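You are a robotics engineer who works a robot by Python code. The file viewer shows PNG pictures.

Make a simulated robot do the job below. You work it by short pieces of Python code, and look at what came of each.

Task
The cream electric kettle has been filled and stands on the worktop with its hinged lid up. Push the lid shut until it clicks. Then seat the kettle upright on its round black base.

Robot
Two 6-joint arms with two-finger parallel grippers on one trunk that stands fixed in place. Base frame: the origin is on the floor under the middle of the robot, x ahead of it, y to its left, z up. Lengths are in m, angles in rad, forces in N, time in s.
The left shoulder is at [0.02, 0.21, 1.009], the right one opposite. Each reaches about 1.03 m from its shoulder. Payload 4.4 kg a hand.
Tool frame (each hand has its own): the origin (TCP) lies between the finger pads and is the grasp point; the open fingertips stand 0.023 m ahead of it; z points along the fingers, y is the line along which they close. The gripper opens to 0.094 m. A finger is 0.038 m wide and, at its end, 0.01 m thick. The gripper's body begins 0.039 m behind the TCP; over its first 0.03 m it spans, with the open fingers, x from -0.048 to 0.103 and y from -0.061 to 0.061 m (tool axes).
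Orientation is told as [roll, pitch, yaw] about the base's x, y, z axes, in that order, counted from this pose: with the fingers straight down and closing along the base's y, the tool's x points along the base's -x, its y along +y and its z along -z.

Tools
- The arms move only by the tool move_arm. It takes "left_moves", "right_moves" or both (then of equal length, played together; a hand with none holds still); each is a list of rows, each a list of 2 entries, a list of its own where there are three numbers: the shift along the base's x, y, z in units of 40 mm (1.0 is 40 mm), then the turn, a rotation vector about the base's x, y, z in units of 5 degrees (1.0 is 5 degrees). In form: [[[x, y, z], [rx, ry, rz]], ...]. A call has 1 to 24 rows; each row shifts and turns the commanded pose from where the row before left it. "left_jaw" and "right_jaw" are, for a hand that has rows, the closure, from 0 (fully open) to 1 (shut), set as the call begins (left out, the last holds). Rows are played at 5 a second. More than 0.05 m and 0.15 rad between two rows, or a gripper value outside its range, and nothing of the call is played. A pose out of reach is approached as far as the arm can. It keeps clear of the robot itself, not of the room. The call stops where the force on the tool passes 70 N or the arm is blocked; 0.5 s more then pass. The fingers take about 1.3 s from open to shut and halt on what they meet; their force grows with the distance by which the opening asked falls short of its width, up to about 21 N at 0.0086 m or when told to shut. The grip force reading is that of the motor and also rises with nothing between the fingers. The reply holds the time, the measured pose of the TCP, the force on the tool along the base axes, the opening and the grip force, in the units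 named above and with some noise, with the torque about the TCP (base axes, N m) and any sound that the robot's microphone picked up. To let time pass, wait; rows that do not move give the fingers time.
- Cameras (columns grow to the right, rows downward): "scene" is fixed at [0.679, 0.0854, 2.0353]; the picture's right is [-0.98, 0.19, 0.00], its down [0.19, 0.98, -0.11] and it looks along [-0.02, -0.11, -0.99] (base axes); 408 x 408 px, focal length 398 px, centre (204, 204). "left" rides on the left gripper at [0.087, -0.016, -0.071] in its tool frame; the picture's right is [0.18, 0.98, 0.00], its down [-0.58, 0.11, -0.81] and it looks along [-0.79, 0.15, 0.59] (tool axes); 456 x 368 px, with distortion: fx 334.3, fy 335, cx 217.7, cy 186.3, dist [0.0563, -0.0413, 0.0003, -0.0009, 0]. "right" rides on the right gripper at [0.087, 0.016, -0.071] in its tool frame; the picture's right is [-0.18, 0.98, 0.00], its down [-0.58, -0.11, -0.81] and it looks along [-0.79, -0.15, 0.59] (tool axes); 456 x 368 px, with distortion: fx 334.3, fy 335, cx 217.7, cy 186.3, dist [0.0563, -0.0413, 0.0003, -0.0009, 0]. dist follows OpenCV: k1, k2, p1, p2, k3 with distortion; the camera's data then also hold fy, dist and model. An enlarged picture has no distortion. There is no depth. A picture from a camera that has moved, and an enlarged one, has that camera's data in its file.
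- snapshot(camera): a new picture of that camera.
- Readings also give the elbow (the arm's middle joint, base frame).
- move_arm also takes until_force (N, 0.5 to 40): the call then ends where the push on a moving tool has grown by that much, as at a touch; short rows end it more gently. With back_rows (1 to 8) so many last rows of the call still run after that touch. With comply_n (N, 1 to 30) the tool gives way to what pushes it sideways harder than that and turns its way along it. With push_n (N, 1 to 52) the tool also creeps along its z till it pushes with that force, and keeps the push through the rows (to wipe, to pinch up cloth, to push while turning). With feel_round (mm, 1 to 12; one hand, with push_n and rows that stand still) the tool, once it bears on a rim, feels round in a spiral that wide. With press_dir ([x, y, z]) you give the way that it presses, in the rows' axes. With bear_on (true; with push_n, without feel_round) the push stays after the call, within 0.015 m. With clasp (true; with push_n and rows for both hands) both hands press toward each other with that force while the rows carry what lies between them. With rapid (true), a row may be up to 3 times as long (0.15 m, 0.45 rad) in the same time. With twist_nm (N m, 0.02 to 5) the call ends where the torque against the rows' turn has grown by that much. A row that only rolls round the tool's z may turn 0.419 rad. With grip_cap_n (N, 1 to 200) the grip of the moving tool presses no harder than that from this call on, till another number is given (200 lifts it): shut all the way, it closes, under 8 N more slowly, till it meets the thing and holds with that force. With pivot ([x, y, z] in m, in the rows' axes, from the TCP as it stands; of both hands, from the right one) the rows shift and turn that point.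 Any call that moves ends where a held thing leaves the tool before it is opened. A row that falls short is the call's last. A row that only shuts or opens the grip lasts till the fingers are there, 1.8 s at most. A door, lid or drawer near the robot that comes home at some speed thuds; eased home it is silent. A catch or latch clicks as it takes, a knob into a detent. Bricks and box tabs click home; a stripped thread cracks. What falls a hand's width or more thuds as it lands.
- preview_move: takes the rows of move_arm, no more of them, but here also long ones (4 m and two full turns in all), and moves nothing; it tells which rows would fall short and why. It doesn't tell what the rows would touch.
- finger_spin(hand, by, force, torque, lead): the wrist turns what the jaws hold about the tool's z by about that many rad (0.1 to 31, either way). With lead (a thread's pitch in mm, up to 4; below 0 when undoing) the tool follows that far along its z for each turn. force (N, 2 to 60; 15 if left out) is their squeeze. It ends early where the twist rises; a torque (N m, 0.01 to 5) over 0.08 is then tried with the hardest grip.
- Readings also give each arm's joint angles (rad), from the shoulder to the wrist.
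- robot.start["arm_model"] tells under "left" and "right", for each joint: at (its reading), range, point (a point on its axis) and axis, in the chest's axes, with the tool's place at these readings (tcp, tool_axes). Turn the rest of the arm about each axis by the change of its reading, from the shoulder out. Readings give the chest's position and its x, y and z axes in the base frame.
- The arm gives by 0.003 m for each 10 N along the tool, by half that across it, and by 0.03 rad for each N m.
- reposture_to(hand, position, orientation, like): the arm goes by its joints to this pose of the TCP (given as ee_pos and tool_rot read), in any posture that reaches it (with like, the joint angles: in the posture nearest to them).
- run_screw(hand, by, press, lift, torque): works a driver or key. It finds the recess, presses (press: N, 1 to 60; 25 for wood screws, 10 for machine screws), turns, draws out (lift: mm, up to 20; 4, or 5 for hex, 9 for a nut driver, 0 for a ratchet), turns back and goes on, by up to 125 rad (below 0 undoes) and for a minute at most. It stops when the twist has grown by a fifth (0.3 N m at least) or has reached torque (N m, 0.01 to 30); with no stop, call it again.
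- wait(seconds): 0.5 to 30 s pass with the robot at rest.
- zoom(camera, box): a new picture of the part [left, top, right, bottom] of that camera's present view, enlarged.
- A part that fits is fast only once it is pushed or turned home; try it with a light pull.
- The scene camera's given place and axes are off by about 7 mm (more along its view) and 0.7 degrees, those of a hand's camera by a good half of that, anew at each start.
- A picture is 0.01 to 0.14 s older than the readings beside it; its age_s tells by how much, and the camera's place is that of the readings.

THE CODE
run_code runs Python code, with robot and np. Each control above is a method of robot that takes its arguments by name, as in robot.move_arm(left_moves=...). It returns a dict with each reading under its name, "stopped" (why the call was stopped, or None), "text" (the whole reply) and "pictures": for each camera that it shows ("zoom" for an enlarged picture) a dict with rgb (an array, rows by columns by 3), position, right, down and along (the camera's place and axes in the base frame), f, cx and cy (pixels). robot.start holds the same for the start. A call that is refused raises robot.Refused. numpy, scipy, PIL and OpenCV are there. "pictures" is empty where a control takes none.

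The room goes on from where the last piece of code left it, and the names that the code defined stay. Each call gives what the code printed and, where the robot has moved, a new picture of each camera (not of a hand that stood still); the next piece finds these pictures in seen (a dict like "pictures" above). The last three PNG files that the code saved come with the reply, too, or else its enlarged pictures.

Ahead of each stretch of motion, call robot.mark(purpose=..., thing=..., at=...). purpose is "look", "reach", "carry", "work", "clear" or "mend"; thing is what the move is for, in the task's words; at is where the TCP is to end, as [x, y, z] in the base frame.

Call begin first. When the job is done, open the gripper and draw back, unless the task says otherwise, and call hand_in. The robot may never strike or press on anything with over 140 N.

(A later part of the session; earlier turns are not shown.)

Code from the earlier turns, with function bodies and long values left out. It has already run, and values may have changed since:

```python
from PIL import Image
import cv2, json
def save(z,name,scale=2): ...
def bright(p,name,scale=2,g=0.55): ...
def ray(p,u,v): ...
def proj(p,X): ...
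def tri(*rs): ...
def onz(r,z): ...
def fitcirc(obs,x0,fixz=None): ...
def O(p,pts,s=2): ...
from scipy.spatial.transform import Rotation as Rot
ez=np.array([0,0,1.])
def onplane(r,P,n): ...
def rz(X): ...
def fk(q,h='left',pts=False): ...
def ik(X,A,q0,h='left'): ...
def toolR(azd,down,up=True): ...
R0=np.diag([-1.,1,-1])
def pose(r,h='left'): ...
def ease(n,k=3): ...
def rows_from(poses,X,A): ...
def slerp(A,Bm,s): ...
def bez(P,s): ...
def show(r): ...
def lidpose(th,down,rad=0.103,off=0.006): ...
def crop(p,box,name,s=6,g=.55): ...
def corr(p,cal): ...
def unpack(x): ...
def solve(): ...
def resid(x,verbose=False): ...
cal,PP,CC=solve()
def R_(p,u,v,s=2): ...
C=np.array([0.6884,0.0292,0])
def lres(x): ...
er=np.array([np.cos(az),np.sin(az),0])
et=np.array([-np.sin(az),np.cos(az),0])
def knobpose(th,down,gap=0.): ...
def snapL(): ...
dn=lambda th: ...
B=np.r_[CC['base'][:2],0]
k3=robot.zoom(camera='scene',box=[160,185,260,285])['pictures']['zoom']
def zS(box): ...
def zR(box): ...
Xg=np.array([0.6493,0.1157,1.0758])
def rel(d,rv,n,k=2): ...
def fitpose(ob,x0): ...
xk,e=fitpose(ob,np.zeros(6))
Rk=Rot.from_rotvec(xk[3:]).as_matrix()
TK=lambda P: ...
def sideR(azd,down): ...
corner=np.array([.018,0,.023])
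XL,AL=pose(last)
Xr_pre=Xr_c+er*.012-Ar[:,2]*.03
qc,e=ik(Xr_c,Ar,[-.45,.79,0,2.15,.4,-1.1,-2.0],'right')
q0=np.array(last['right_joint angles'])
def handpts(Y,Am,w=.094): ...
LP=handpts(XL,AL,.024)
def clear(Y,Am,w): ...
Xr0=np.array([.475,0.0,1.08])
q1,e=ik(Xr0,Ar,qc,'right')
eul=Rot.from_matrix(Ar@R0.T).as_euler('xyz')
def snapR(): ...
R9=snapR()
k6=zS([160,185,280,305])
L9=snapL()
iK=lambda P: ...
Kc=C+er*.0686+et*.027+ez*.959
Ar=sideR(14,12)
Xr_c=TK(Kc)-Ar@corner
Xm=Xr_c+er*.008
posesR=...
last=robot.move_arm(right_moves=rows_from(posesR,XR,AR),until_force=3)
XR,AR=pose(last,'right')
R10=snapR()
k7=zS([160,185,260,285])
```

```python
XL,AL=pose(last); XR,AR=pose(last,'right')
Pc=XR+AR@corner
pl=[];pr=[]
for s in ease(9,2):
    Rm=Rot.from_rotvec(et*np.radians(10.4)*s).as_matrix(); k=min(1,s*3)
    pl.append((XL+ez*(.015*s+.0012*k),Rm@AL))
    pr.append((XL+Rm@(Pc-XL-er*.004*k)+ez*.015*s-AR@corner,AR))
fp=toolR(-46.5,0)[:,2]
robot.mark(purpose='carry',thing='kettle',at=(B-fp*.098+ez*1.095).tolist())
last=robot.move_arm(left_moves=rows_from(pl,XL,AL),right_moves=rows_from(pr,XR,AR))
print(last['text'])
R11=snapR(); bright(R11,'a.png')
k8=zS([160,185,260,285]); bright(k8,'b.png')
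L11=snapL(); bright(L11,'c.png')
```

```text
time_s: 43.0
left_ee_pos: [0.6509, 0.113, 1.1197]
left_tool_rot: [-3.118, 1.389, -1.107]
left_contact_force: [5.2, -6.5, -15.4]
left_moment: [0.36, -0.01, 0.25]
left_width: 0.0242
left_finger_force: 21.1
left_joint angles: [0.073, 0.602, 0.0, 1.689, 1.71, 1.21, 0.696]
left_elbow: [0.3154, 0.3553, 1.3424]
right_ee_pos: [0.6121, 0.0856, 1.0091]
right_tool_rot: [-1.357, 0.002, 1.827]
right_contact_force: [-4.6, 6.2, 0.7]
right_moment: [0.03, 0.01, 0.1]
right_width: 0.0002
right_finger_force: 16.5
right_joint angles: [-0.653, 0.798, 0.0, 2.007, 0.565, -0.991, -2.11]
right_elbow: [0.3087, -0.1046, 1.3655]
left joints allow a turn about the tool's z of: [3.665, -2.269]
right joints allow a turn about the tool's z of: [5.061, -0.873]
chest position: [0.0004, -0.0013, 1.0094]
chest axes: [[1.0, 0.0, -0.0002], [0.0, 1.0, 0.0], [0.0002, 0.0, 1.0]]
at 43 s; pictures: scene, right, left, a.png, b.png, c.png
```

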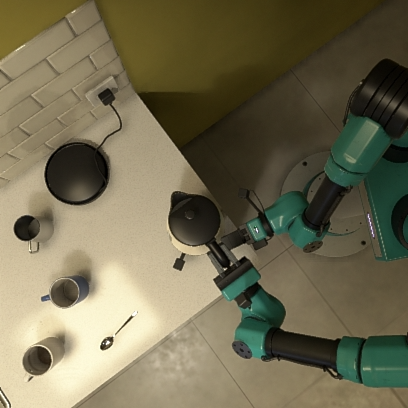

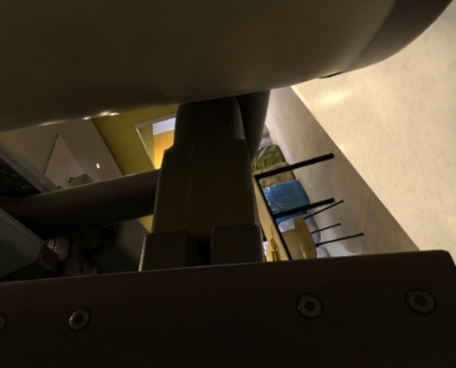

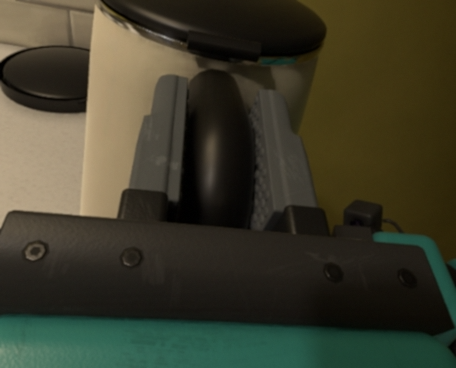

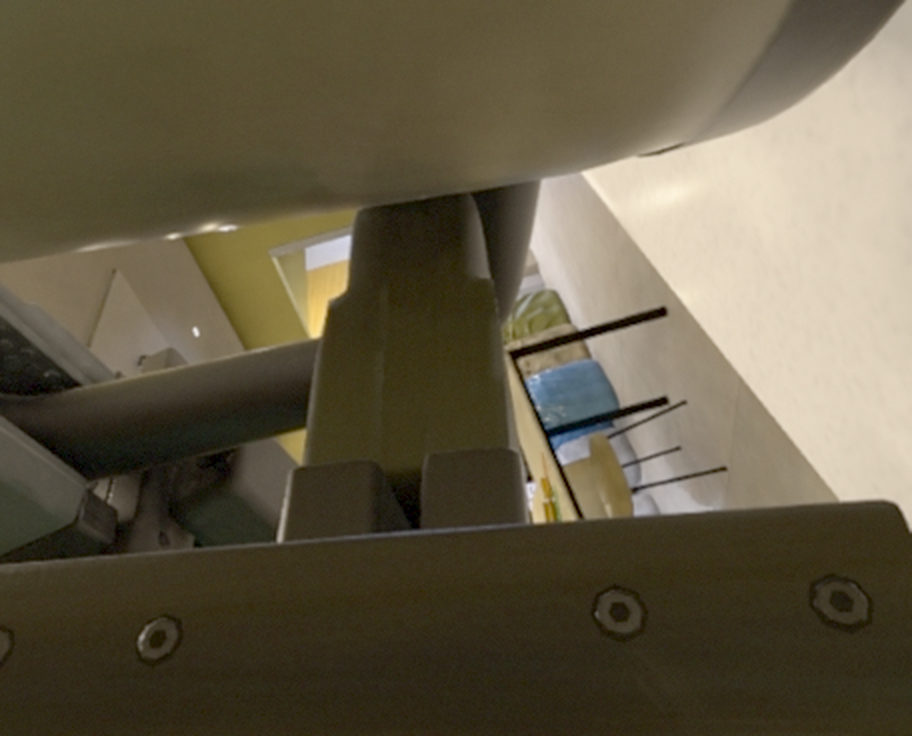

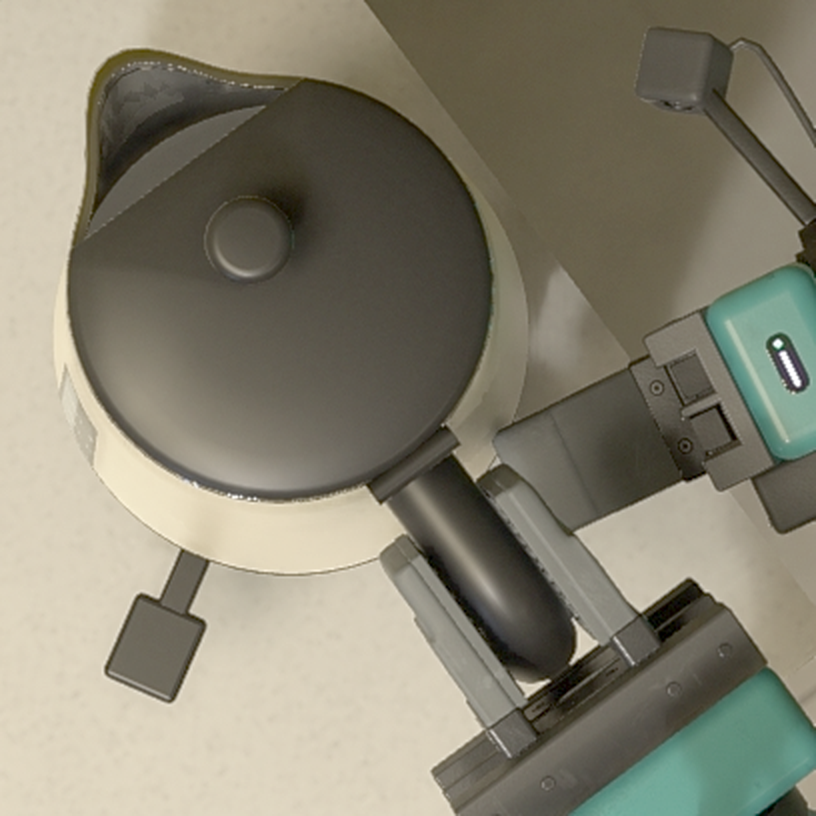

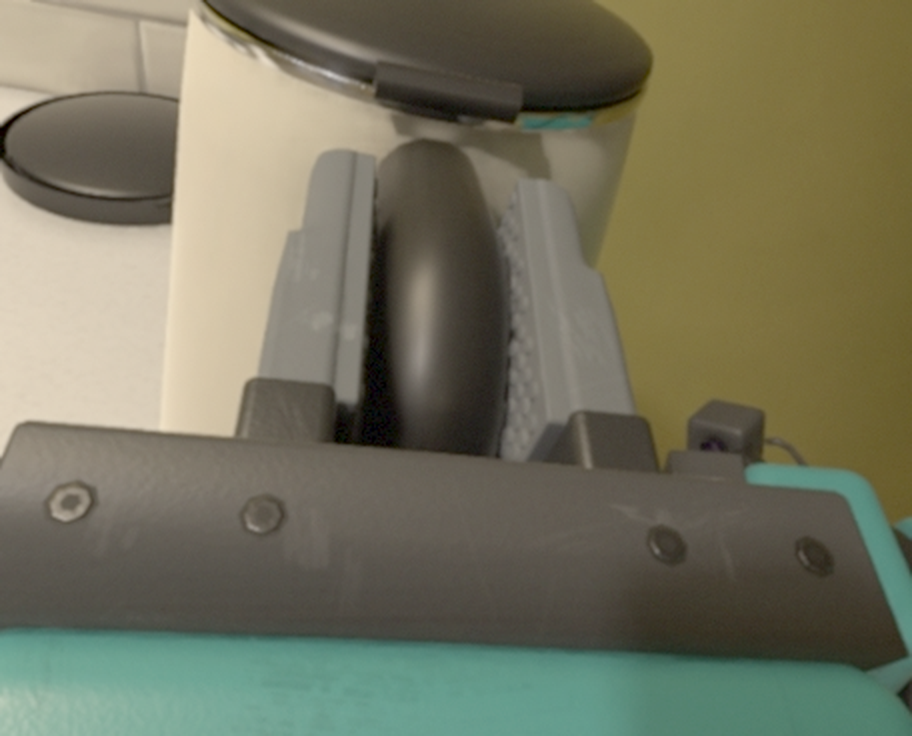

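```python
ob=[('h1',k8,377,493),('h2',k8,454,436),('knob',k8,249,239),('s1',k8,105,669),('s2',k8,173,703),('c1',k8,77,246),('c2',k8,305,78),('h1',L11,375,81),('h2',L11,520,102)]
xk2,e=fitpose(ob,np.zeros(6)); print(xk2,e,np.degrees([xk2[3:]@er,xk2[3:]@et,xk2[5]]))
Rk2=Rot.from_rotvec(xk2[3:]).as_matrix()
F0=Rk2@(C+ez*.911-Xg)+Xg+xk2[:3]; print('foot centre',F0)
XL,AL=pose(last); XR,AR=pose(last,'right'); Pc=XR+AR@corner
F1=np.array([.9947,-.1864,.957])
Rt=Rot.from_euler('z',20.5,degrees=True).as_matrix()@Rk2.T
RtR=Rot.from_euler('z',12,degrees=True).as_matrix()
pl=[];pr=[]
for s in ease(22,5):
    Rm=slerp(np.eye(3),Rt,s); F=F0+(F1-F0)*s+ez*.012*np.sin(np.pi*s)
    Am=slerp(np.eye(3),RtR,s)@AR
    pl.append((F+Rm@(XL-F0),Rm@AL)); pr.append((F+Rm@(Pc-F0)-Am@corner,Am))
rl=rows_from(pl,XL,AL); rr=rows_from(pr,XR,AR)
print(pl[-1][0],pr[-1][0],max(np.linalg.norm(r[0])*.04 for r in rl))
print(ik(*pl[-1],[-.23,1.28,0,.52,1.8,.62,1.02]),ik(*pr[-1],[-.1,.98,0,1.39,-.39,-.5,-1.63],'right'))
print(robot.preview_move(left_moves=rl+[[[0,0,-.8],[0,0,0]]],right_moves=rr+[[[0,0,-.8],[0,0,0]]])['text'])
```

```text
[ 0.0034 -0.0064  0.0408  0.0243 -0.0105  0.0214] 0.0009970063359473064 [-1.1237 -1.019   1.2267]
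foot centre [0.6953 0.0277 0.9502]
[ 0.9249 -0.116   1.1248] [ 0.8977 -0.1541  1.0153] 0.021245213541677112
(array([-0.2495,  1.242 ,  0.    ,  0.5422,  1.8071,  0.5767,  1.0299]), np.float64(4.304001266932069e-08)) (array([-0.0727,  0.9258,  0.    ,  1.4207, -0.6294, -0.4858, -1.4407]), np.float64(1.1711205070695739e-12))
every row is in reach
at 43 s; pictures: scene
```

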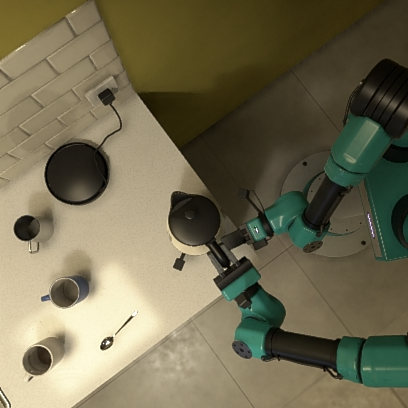

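```python
last=robot.move_arm(left_moves=rl,right_moves=rr)
print(last['text'])
R12=snapR(); bright(R12,'a.png')
k9=zS([15,125,135,245]); bright(k9,'b.png')
L12=snapL(); bright(L12,'c.png')
```

```text
time_s: 47.9
left_ee_pos: [0.9253, -0.1121, 1.1254]
left_tool_rot: [3.084, 1.375, -0.852]
left_contact_force: [6.5, -1.2, -14.8]
left_moment: [0.57, 0.19, 0.32]
left_width: 0.0243
left_finger_force: 21.2
left_joint angles: [-0.25, 1.239, 0.0, 0.541, 1.794, 0.574, 1.037]
left_elbow: [0.4637, 0.1417, 1.1572]
right_ee_pos: [0.8976, -0.1581, 1.0158]
right_tool_rot: [-1.359, 0.002, 2.033]
right_contact_force: [-5.3, 2.6, 1.3]
right_moment: [0.0, -0.03, 0.06]
right_width: 0.0002
right_finger_force: 16.7
right_joint angles: [-0.068, 0.923, 0.0, 1.424, -0.63, -0.49, -1.442]
right_elbow: [0.4165, -0.2718, 1.2516]
left joints allow a turn about the tool's z of: [4.014, -1.92]
right joints allow a turn about the tool's z of: [4.363, -1.571]
chest position: [0.0005, -0.0013, 1.0094]
chest axes: [[1.0, 0.0, -0.0003], [0.0, 1.0, 0.0], [0.0003, 0.0, 1.0]]
at 48 s; pictures: scene, right, left, a.png, b.png, c.png
```

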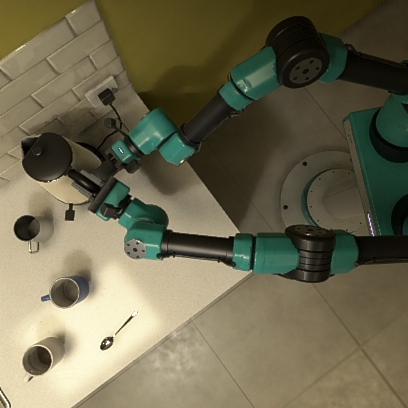

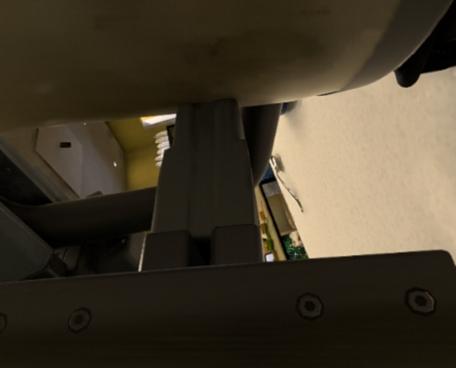

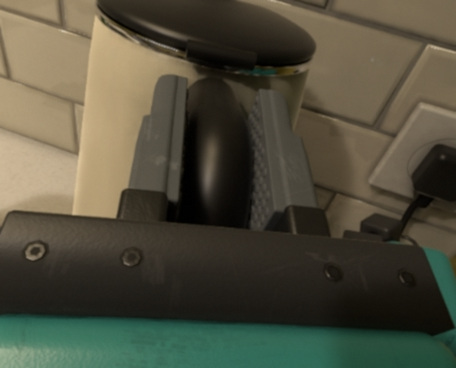

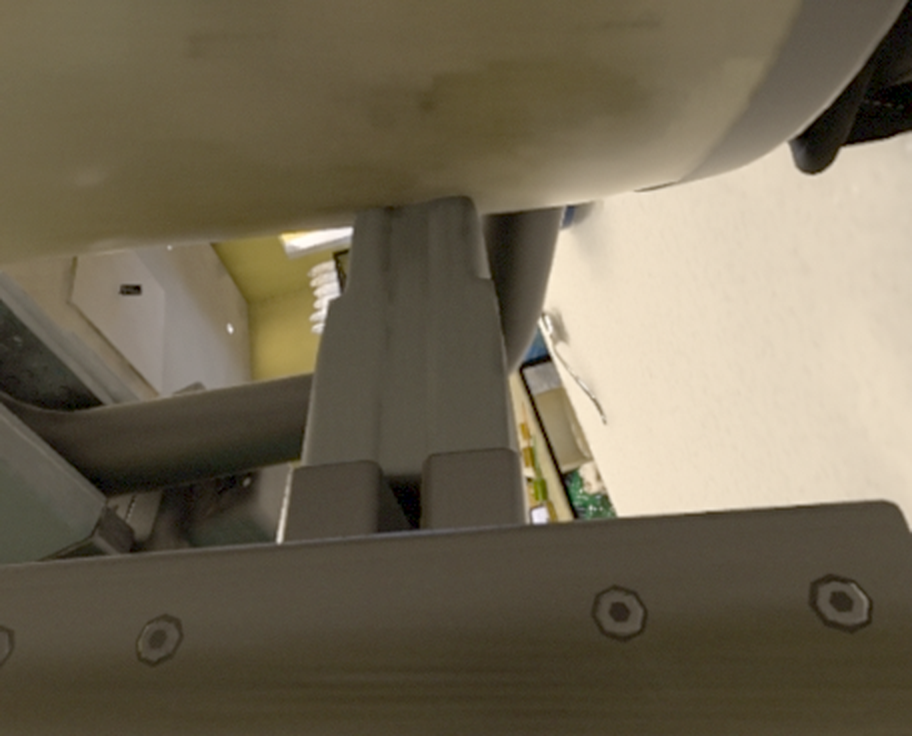

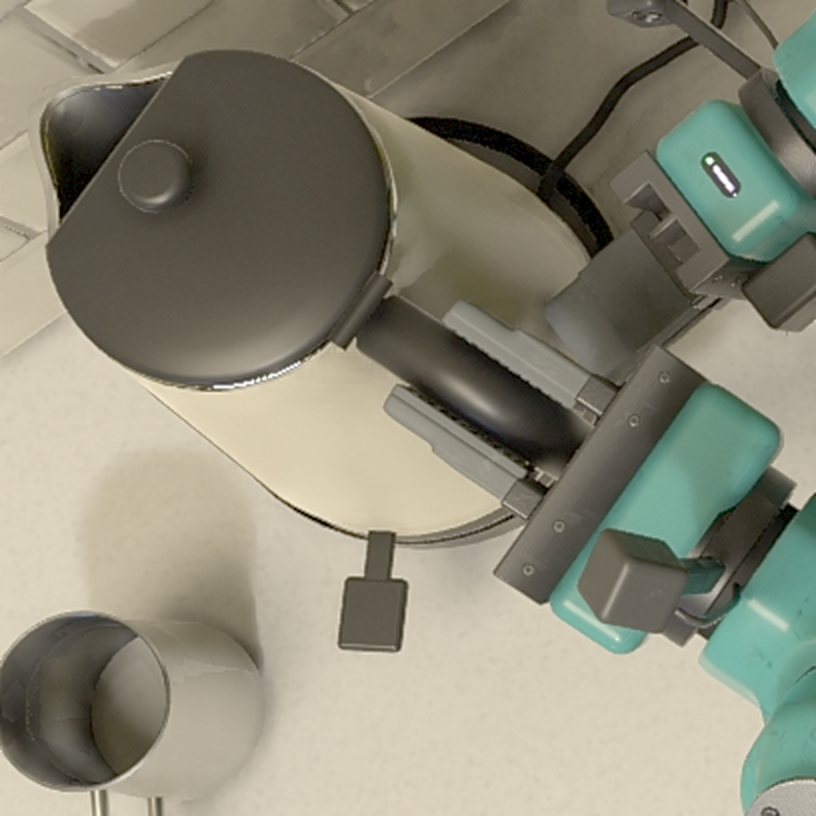

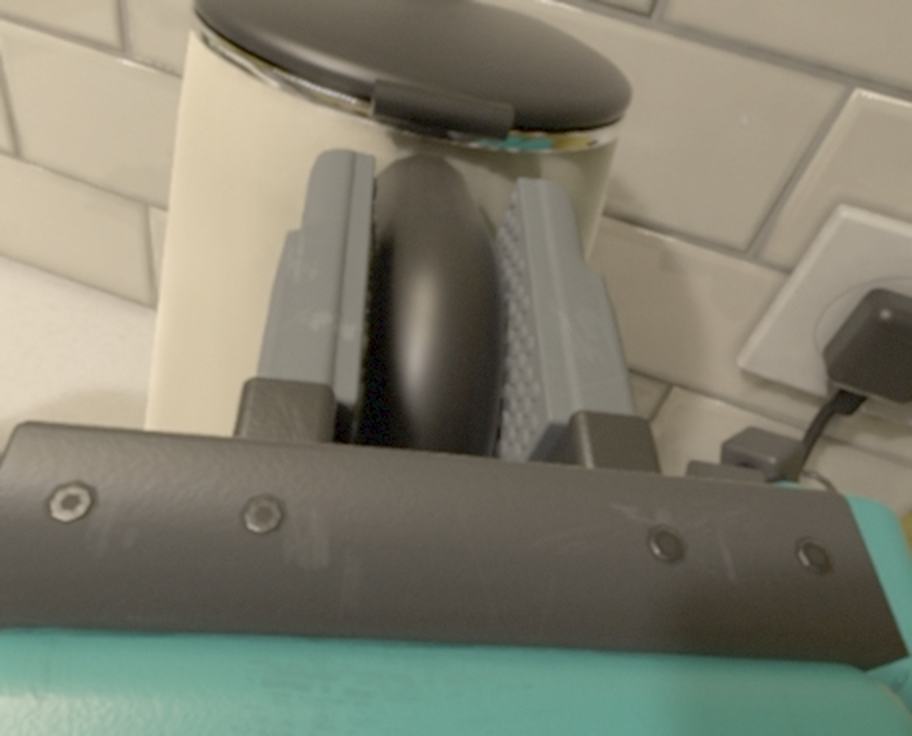

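```python
ob=[('h1',k9,337,342),('h2',k9,386,278),('knob',k9,156,177),('s1',k9,338,648),('s2',k9,401,651),('c1',k9,46,246),('c2',k9,188,54),('h1',L12,372,99),('h2',L12,511,121)]
xk3,e=fitpose(ob,np.r_[.27,-.23,.04,0,0,.37]); 
def kinfo(x):
    Rm=Rot.from_rotvec(x[3:]).as_matrix(); F=Rm@(C+ez*.911-Xg)+Xg+x[:3]; up=Rm@ez; h=Rm@er
    print('foot',F,'off',F[:2]-B[:2],'up',up,'tilt',np.degrees(np.arccos(up[2])),'handle az',np.degrees(np.arctan2(h[1],h[0])))
    return Rm,F
print(e); Rk3,F3=kinfo(xk3)
def overlay(p,Rm,F,name,s=2):
    a=(255*(p['rgb']/255.)**.55).astype(np.uint8); a=cv2.resize(a,None,fx=s,fy=s,interpolation=cv2.INTER_CUBIC).copy()
    t=np.linspace(0,2*np.pi,90); q=corr(p,cal)
    circ=lambda r,z:np.c_[r*np.cos(t),r*np.sin(t),z+0*t]
    for P,col in [(circ(.0782,.004)@Rm.T+F,(255,0,0)),(circ(.0593,.194)@Rm.T+F,(255,0,0)),(circ(.089,.935)+B,(0,255,0)),(circ(.0812,.9356)+B,(0,200,255))]:
        P=P[(P-q['position'])@q['along']>.01]
        for u,v in proj(q,P)*s:
            if abs(u)<5000 and abs(v)<5000: cv2.circle(a,(int(u),int(v)),1,col,-1)
    Image.fromarray(a).save(name)
overlay(k9,Rk3,F3,'a.png'); overlay(L12,Rk3,F3,'b.png'); overlay(R12,Rk3,F3,'c.png')
XL,AL=pose(last); XR,AR=pose(last,'right')
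for P in (XL,XR+AR@corner): print(rz(Rk3.T@(P-F3)+C+ez*.911))
```

```text
0.0014188960781808188
foot [ 0.9872 -0.17    0.9477] off [-0.0077  0.0163] up [ 0.042  -0.0787  0.996 ] tilt 5.118156761421223 handle az 135.4375865322611
[ 0.0995 -0.0024  1.0808]
[0.0531 0.0374 0.971 ]
at 48 s; pictures: a.png, b.png, c.png
```

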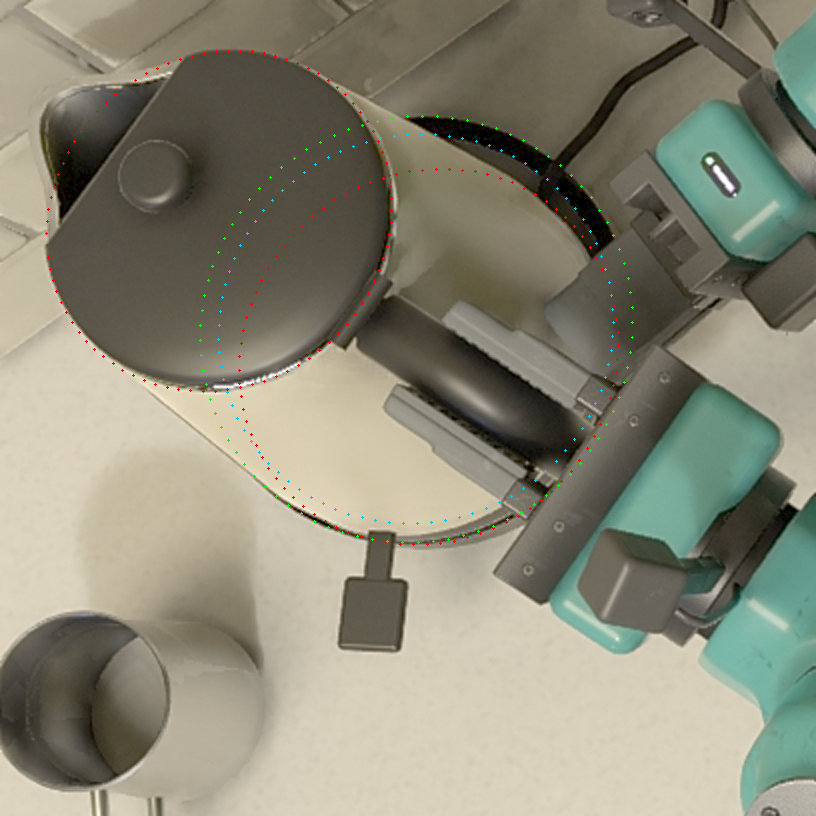

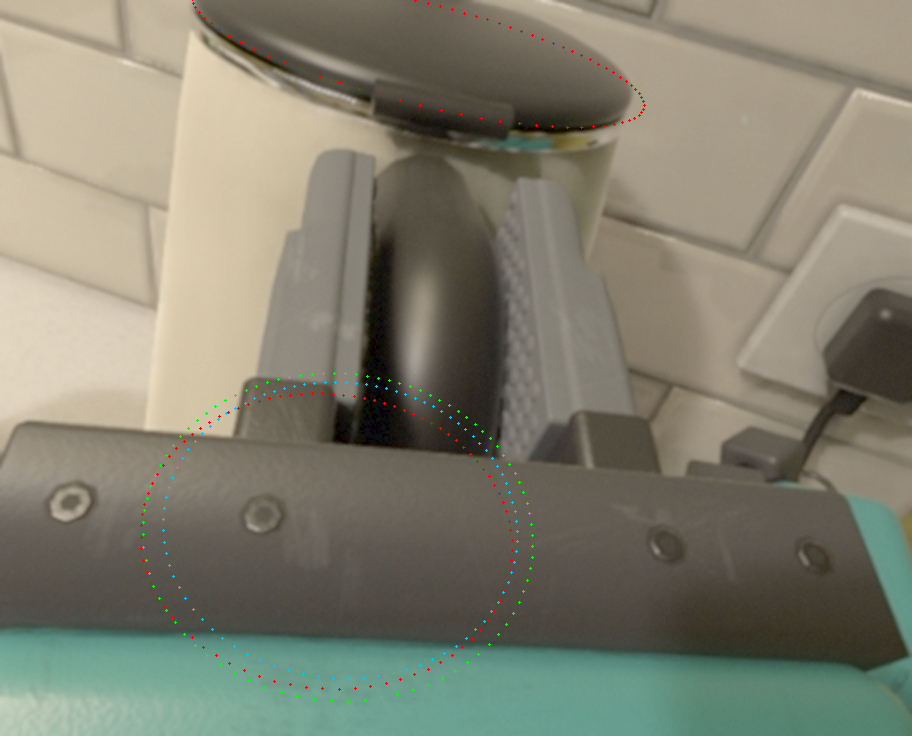

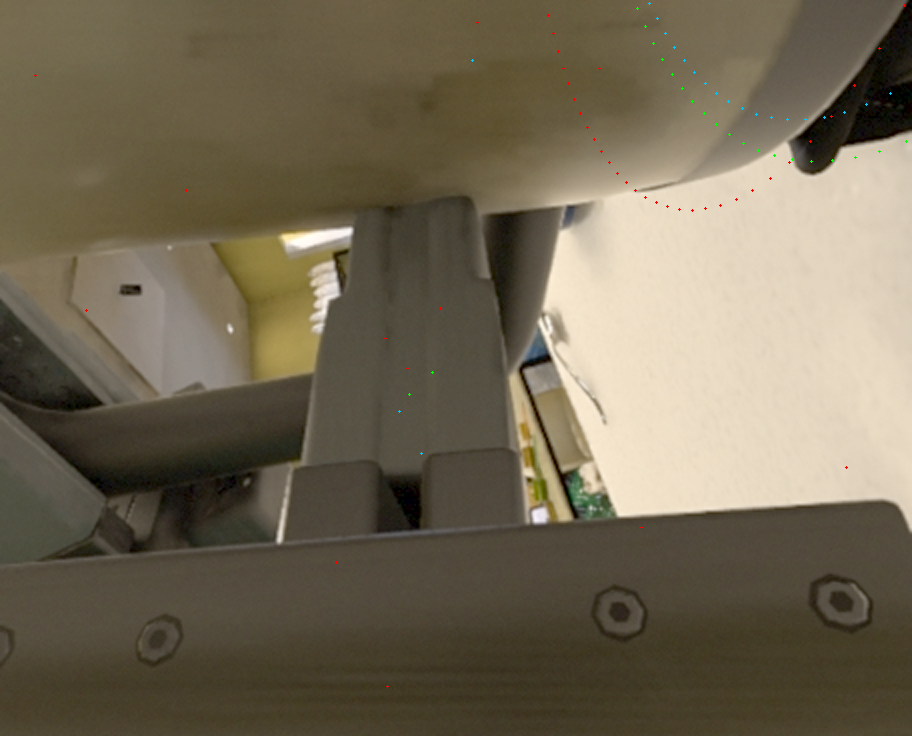

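```python
def both(F0,F1,Rt,n,k=2,**kw):
    XL,AL=pose(last); XR,AR=pose(last,'right'); pl=[];pr=[]
    for s in ease(n,k):
        Rm=slerp(np.eye(3),Rt,s); F=F0+(F1-F0)*s
        pl.append((F+Rm@(XL-F0),Rm@AL)); pr.append((F+Rm@(XR-F0),Rm@AR))
    print('aim',pl[-1][0],pr[-1][0])
    return robot.move_arm(left_moves=rows_from(pl,XL,AL),right_moves=rows_from(pr,XR,AR),**kw)
def level(Rm,g=1.):
    up=Rm@ez; return Rot.from_rotvec(np.cross(up,ez)*g).as_matrix()
last=both(F3,np.array([.9947,-.1864,.944]),level(Rk3,1.05),6)
print(last['text'])
R13=snapR(); bright(R13,'a.png')
k10=zS([15,125,135,245]); bright(k10,'b.png')
L13=snapL(); bright(L13,'c.png')
```

```text
aim [ 0.9252 -0.1141  1.1134] [ 0.9022 -0.1691  1.0069]
time_s: 49.3
left_ee_pos: [0.9255, -0.1144, 1.1132]
left_tool_rot: [3.001, 1.29, -0.929]
left_contact_force: [5.5, -1.2, -14.0]
left_moment: [0.64, 0.3, 0.32]
left_width: 0.0244
left_finger_force: 20.5
left_joint angles: [-0.23, 1.274, 0.0, 0.546, 1.962, 0.646, 0.906]
left_elbow: [0.4681, 0.1438, 1.1377]
right_ee_pos: [0.9016, -0.1683, 1.0058]
right_tool_rot: [-1.367, 0.097, 2.033]
right_contact_force: [-5.4, 2.9, 2.3]
right_moment: [-0.03, -0.09, 0.07]
right_width: 0.0002
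right_finger_force: 16.4
right_joint angles: [-0.054, 0.939, 0.0, 1.408, -0.611, -0.501, -1.555]
right_elbow: [0.4204, -0.2709, 1.2424]
left joints allow a turn about the tool's z of: [3.84, -2.094]
right joints allow a turn about the tool's z of: [4.538, -1.396]
chest position: [0.0004, -0.0013, 1.0094]
chest axes: [[1.0, 0.0001, -0.0003], [-0.0001, 1.0, 0.0], [0.0003, 0.0, 1.0]]
at 49 s; pictures: scene, right, left, a.png, b.png, c.png
```

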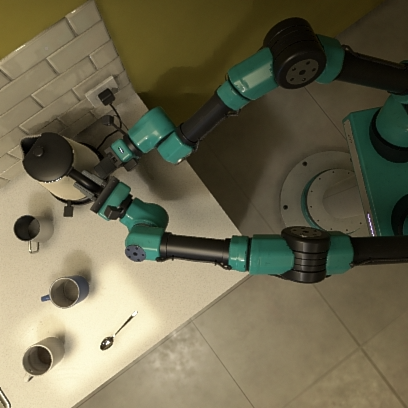

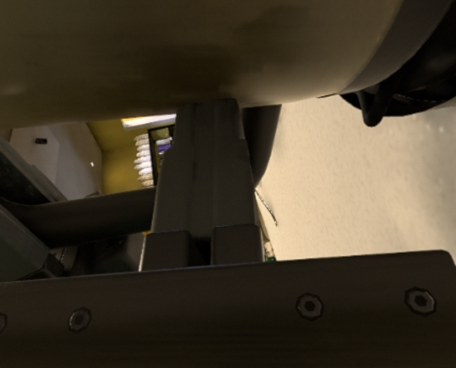

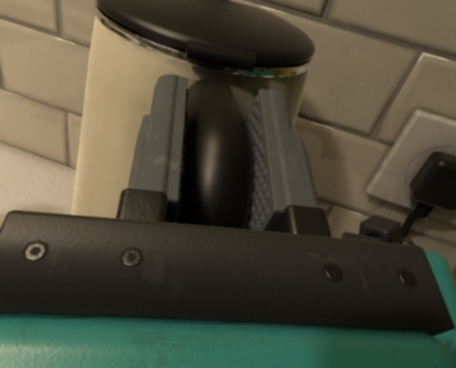

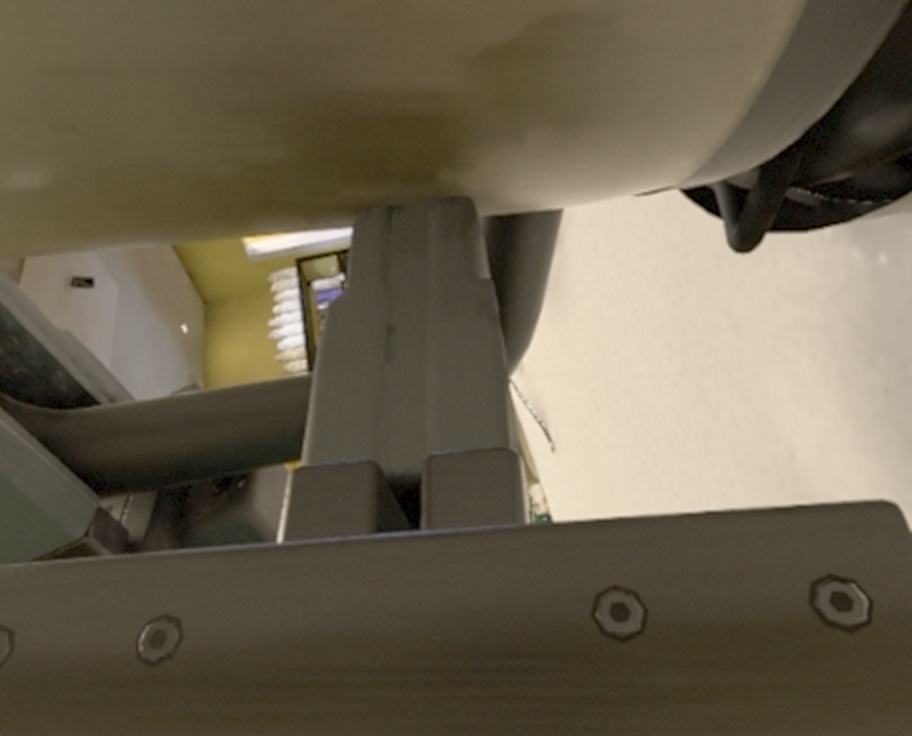

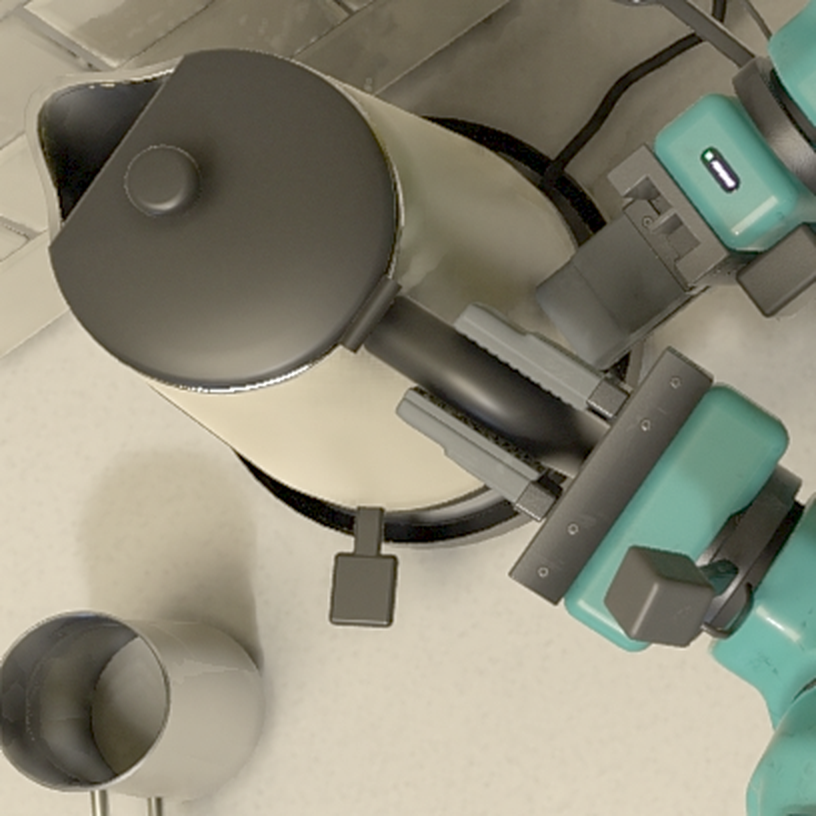

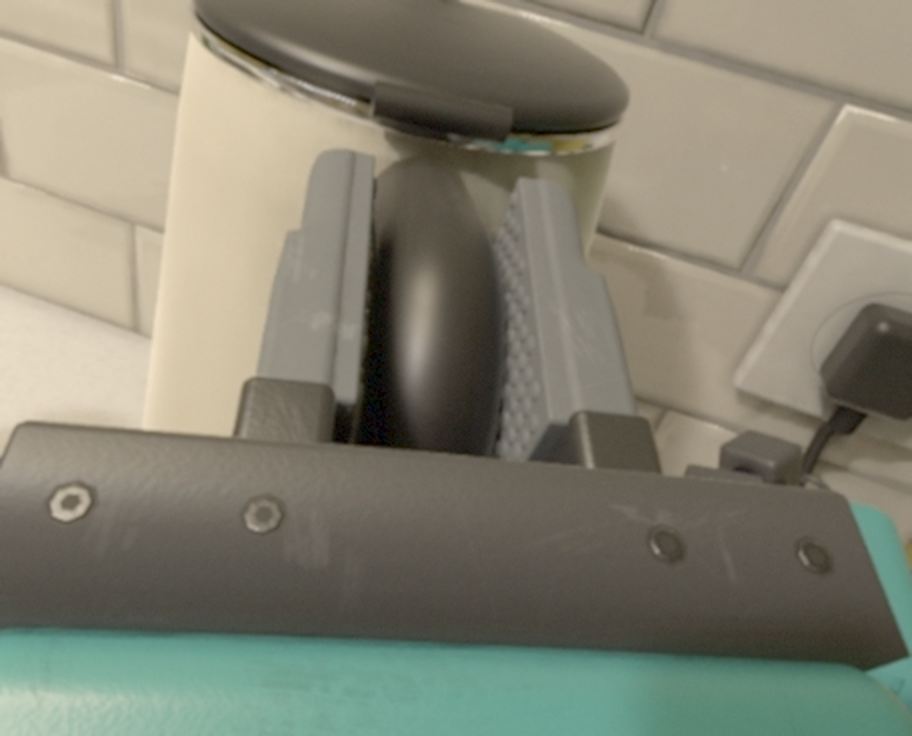

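```python
ob=[('h1',k10,348,347),('h2',k10,395,282),('knob',k10,163,181),('s1',k10,329,623),('s2',k10,392,626),('c1',k10,49,249),('c2',k10,186,54),('h1',L13,371,100),('h2',L13,509,124)]
xk4,e=fitpose(ob,xk3); print(e); Rk4,F4=kinfo(xk4)
overlay(k10,Rk4,F4,'a.png'); overlay(R13,Rk4,F4,'c.png')
k11=zS([42,135,117,210]); bright(k11,'b.png',g=.45)
```

```text
0.0014162925237187762
foot [ 0.9948 -0.1843  0.9437] off [-0.0002  0.002 ] up [ 0.0017 -0.0052  1.    ] tilt 0.314579638755864 handle az 135.78862090475715
at 49 s; pictures: a.png, c.png, b.png
```

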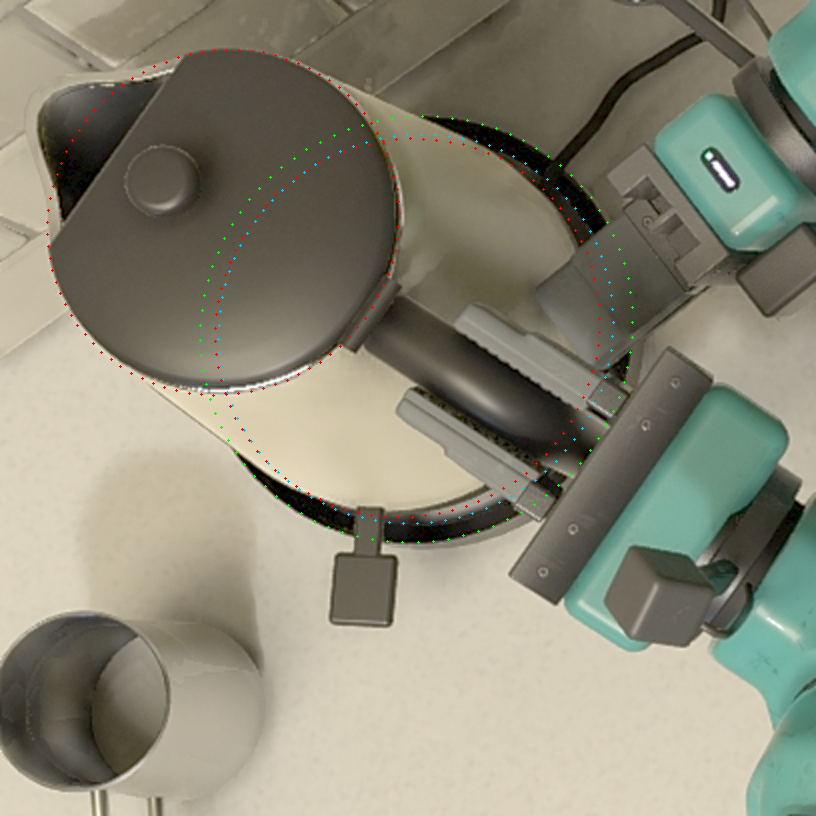

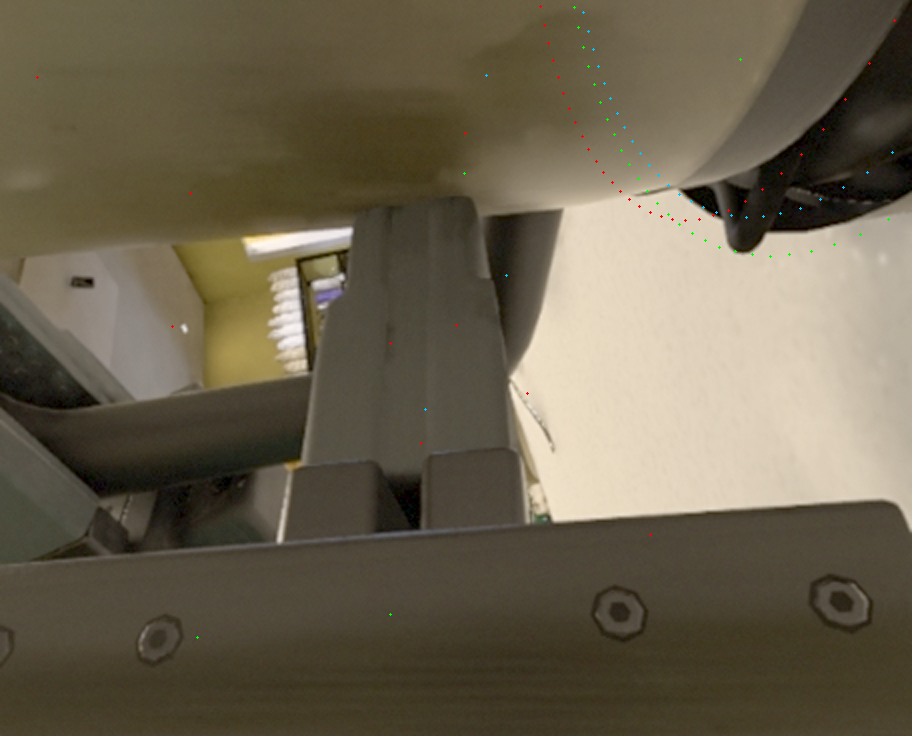

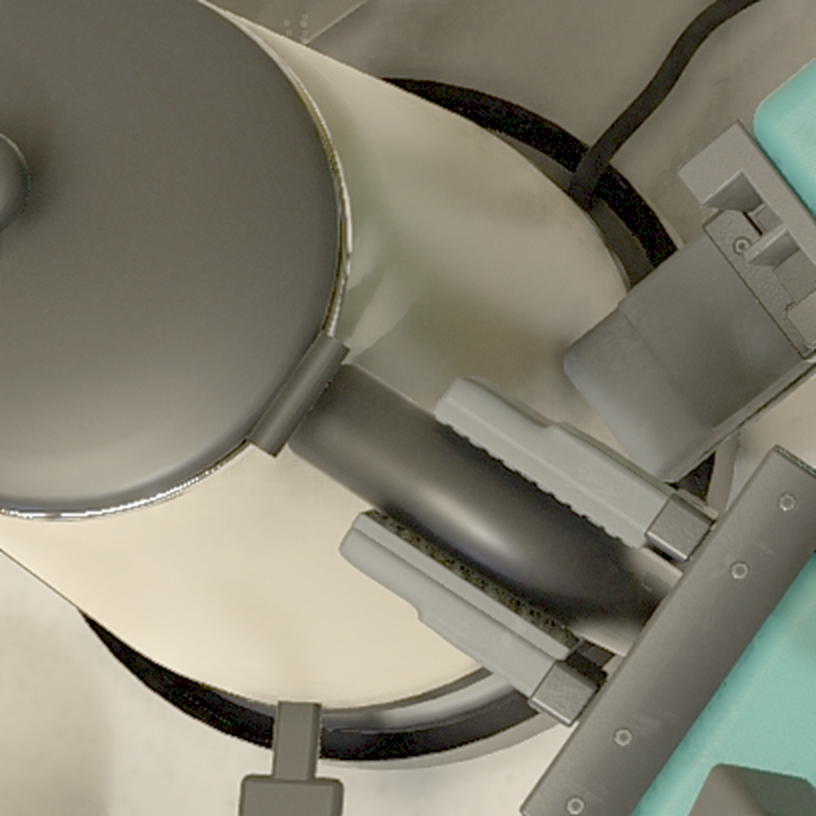

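```python
fo=[(corr(k11,cal),u/2,v/2) for u,v in [(170,672),(230,697),(330,708),(400,697),(470,667),(625,285),(590,220),(540,165)]]
for z in (.944,.95,.956): print(z,fitcirc(fo,[.99,-.18,.078,z],z))
bo=[(corr(k11,cal),u/2,v/2) for u,v in [(130,672),(200,727),(340,762),(440,748),(520,715),(677,248),(630,188),(560,130),(480,92),(410,78)]]
print(fitcirc(bo,[.99,-.18,.088,.935],.935))
fo0=[(corr(k3,cal),u/2,v/2) for u,v in [(170,520),(250,563),(320,573),(400,558),(520,455),(543,385)]]
for z in (.911,.917,.923): print(z,fitcirc(fo0,[.69,.03,.078,z],z))
```

```text
0.944 (array([ 1.0032, -0.1915,  0.0803,  0.944 ]), array([-0. ,  0.2,  0.1,  0.1, -0.4,  0.5, -0. , -0.3]))
0.95 (array([ 1.0014, -0.19  ,  0.0798,  0.95  ]), array([-0. ,  0.2,  0.1,  0.1, -0.4,  0.5, -0. , -0.3]))
0.956 (array([ 0.9996, -0.1885,  0.0794,  0.956 ]), array([-0. ,  0.2,  0.1,  0.1, -0.4,  0.5, -0. , -0.3]))
(array([ 0.9965, -0.1867,  0.0891,  0.935 ]), array([-0.6,  0.9,  0.7, -0.3, -0.9,  1. , -0.1, -0.4, -0.1, -0.1]))
0.911 (array([0.688 , 0.028 , 0.0793, 0.911 ]), array([ 0.1, -0.1, -0.1, -0. ,  0.4, -0.3]))
0.917 (array([0.688 , 0.0283, 0.0789, 0.917 ]), array([ 0.1, -0.1, -0.1, -0. ,  0.4, -0.3]))
0.923 (array([0.6879, 0.0286, 0.0785, 0.923 ]), array([ 0.1, -0.1, -0.1, -0. ,  0.4, -0.3]))
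at 49 s; pictures: none, as the robot has not moved
```

```python
dl=[[-.0005,.0003,-.003],[-.0005,.0002,-.004],[0,0,-.003],[0,0,-.003],[0,0,-.002],[0,0,-.002],[0,0,-.0015],[0,0,-.0015]]
rws=[[(np.array(d)/.04).tolist(),[0,0,0]] for d in dl]
last=robot.move_arm(left_moves=rws,right_moves=rws,until_force=13)
print(last['text'])
R14=snapR(); bright(R14,'a.png',g=.4)
k12=zS([15,125,135,245]); bright(k12,'b.png')
L14=snapL(); bright(L14,'c.png')
```

```text
time_s: 51.4
left_ee_pos: [0.9251, -0.1111, 1.1091]
left_tool_rot: [2.979, 1.262, -0.933]
left_contact_force: [4.6, -0.4, -2.7]
left_moment: [0.06, 0.3, 0.28]
left_width: 0.0239
left_finger_force: 21.2
left_joint angles: [-0.22, 1.274, 0.0, 0.576, 2.042, 0.67, 0.833]
left_elbow: [0.4676, 0.1491, 1.134]
right_ee_pos: [0.9003, -0.1667, 0.9895]
right_tool_rot: [-1.366, 0.096, 2.03]
right_contact_force: [-5.5, 0.0, 0.6]
right_moment: [0.02, -0.02, -0.01]
right_width: 0.0002
right_finger_force: 16.6
right_joint angles: [-0.049, 0.955, 0.0, 1.417, -0.592, -0.522, -1.581]
right_elbow: [0.4225, -0.2725, 1.2397]
left joints allow a turn about the tool's z of: [3.84, -2.094]
right joints allow a turn about the tool's z of: [4.538, -1.396]
chest position: [0.0003, -0.0013, 1.0094]
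chest axes: [[1.0, -0.0004, -0.0001], [0.0004, 1.0, 0.0], [0.0001, 0.0, 1.0]]
stopped in row 8 (left hand): the force on the tool changed by as much as was asked; the commanded pose now lies on the row's line, as far along as the tool got
at 51 s; pictures: scene, right, left, a.png, b.png, c.png
```

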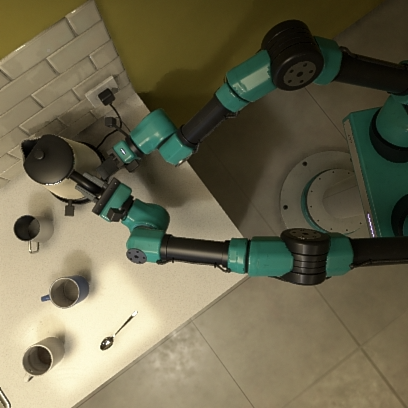

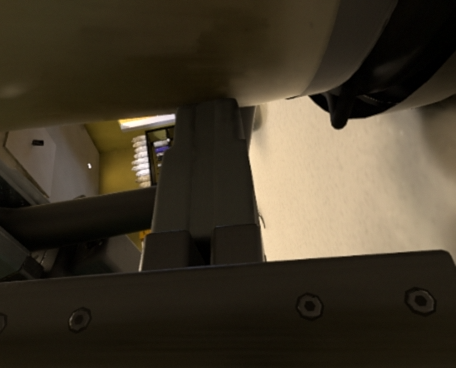

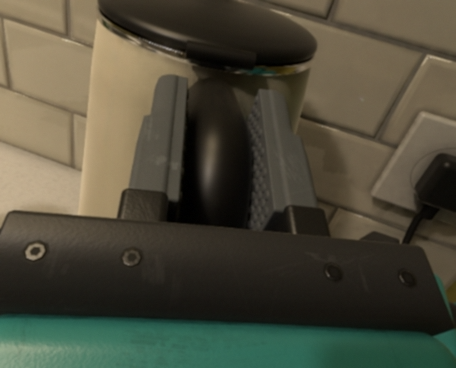

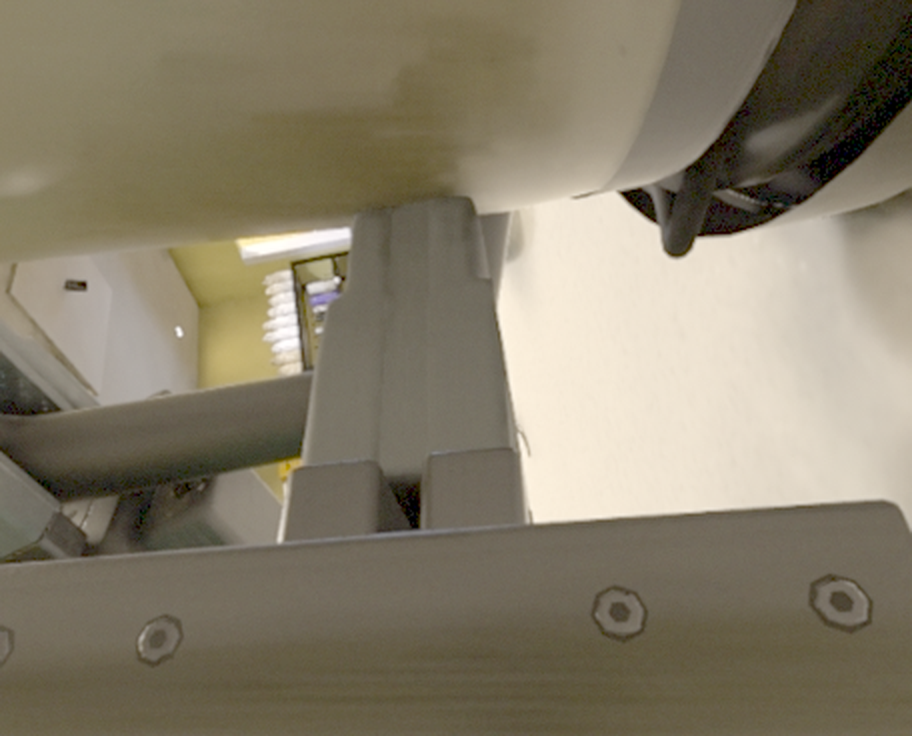

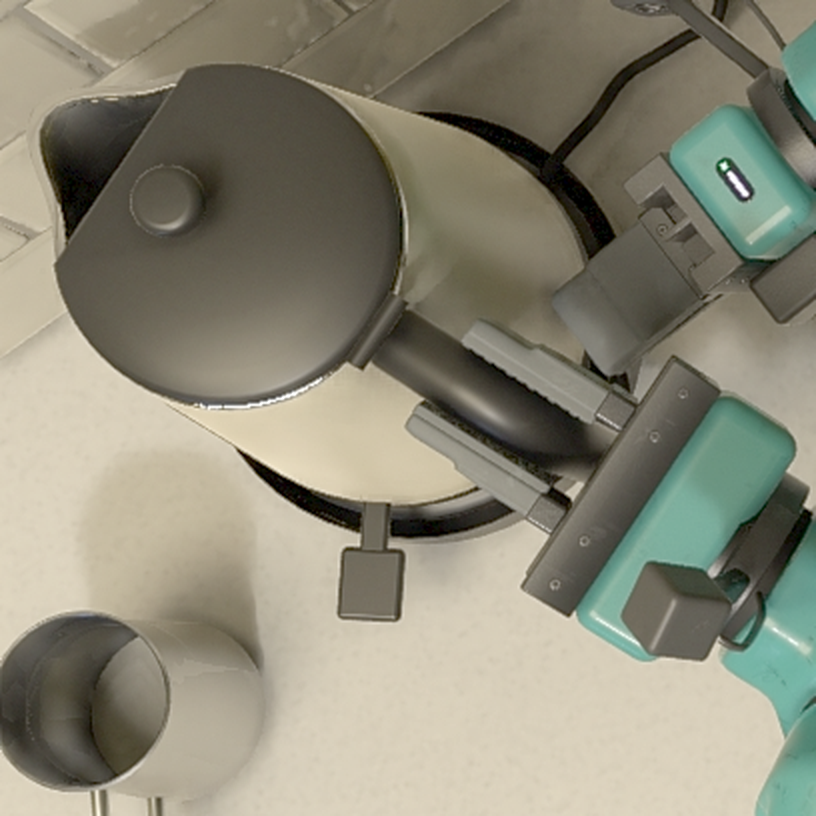

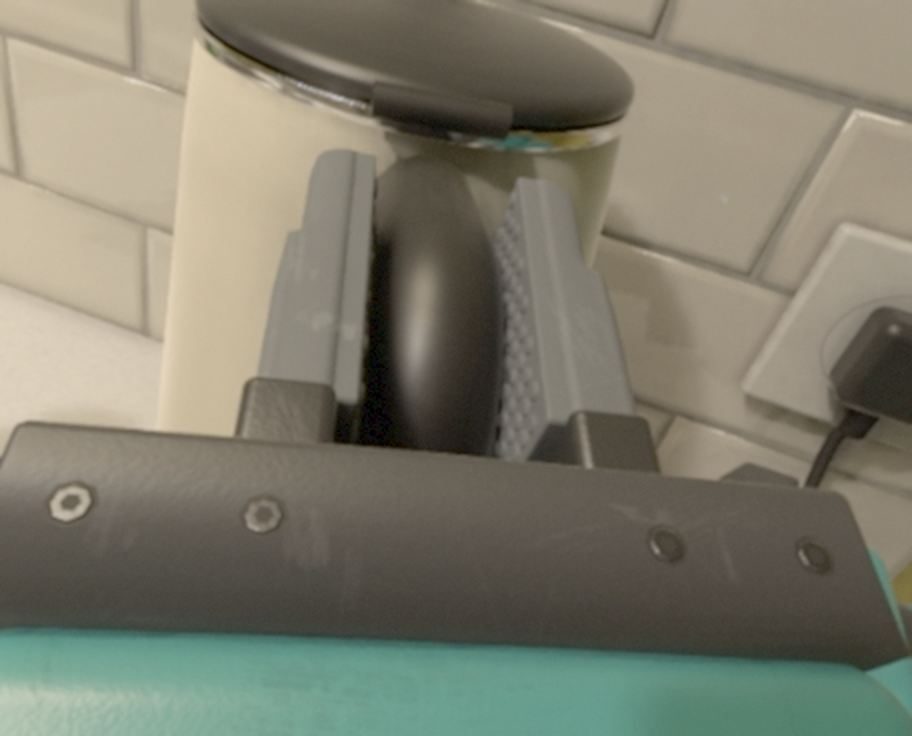

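```python
ob=[('h1',k12,355,363),('h2',k12,402,298),('knob',k12,168,200),('s1',k12,337,616),('s2',k12,399,619),('c1',k12,54,267),('c2',k12,190,70),('h1',L14,372,101),('h2',L14,510,120)]
xk5,e=fitpose(ob,xk4); print(e); Rk5,F5=kinfo(xk5)
k13=zS([42,135,117,210]); bright(k13,'b.png',g=.45)
def zR(box):
    p=robot.zoom(camera='right',box=box)['pictures']['zoom']; p['cam']='r';p['A']=pose(last,'right')[1]; return p
r14=zR([290,0,456,134]); bright(r14,'a.png',g=.35)
XL,AL=pose(last); XR,AR=pose(last,'right')
# line of action of the support, from the change of both hands' wrenches
def wr(XL,fl,ml,XR,fr,mr,O):
    return np.array(fl)+fr,np.cross(XL-O,fl)+ml+np.cross(XR-O,fr)+mr
O_=B+ez*.935
f0,m0=wr(np.array([0.9255, -0.1144, 1.1132]),[5.7, -2.2, -15.5],[0.64, 0.3, 0.32],np.array([0.9016, -0.1683, 1.0058]),[-5.7, 2.2, 1.5],[-0.03, -0.09, 0.07],O_)
f1,m1=wr(XL,last['left_contact_force'],last['left_moment'],XR,last['right_contact_force'],last['right_moment'],O_)
print(f0,m0,f1,m1); df=f1-f0; dm=m1-m0; print('support at',-dm[1]/df[2],dm[0]/df[2])
```

```text
0.0018586239920306835
foot [ 0.9928 -0.1882  0.9434] off [-0.0021 -0.002 ] up [0.0084 0.0445 0.999 ] tilt 2.5979162284143125 handle az 135.60335356666022
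[  0.   0. -14.] [-0.2406 -0.114   0.0302] [-0.9 -0.4 -2.1] [-0.0416  0.6493  0.0598]
support at -0.06414718269049072 0.016726164750473983
at 51 s; pictures: b.png, a.png
```

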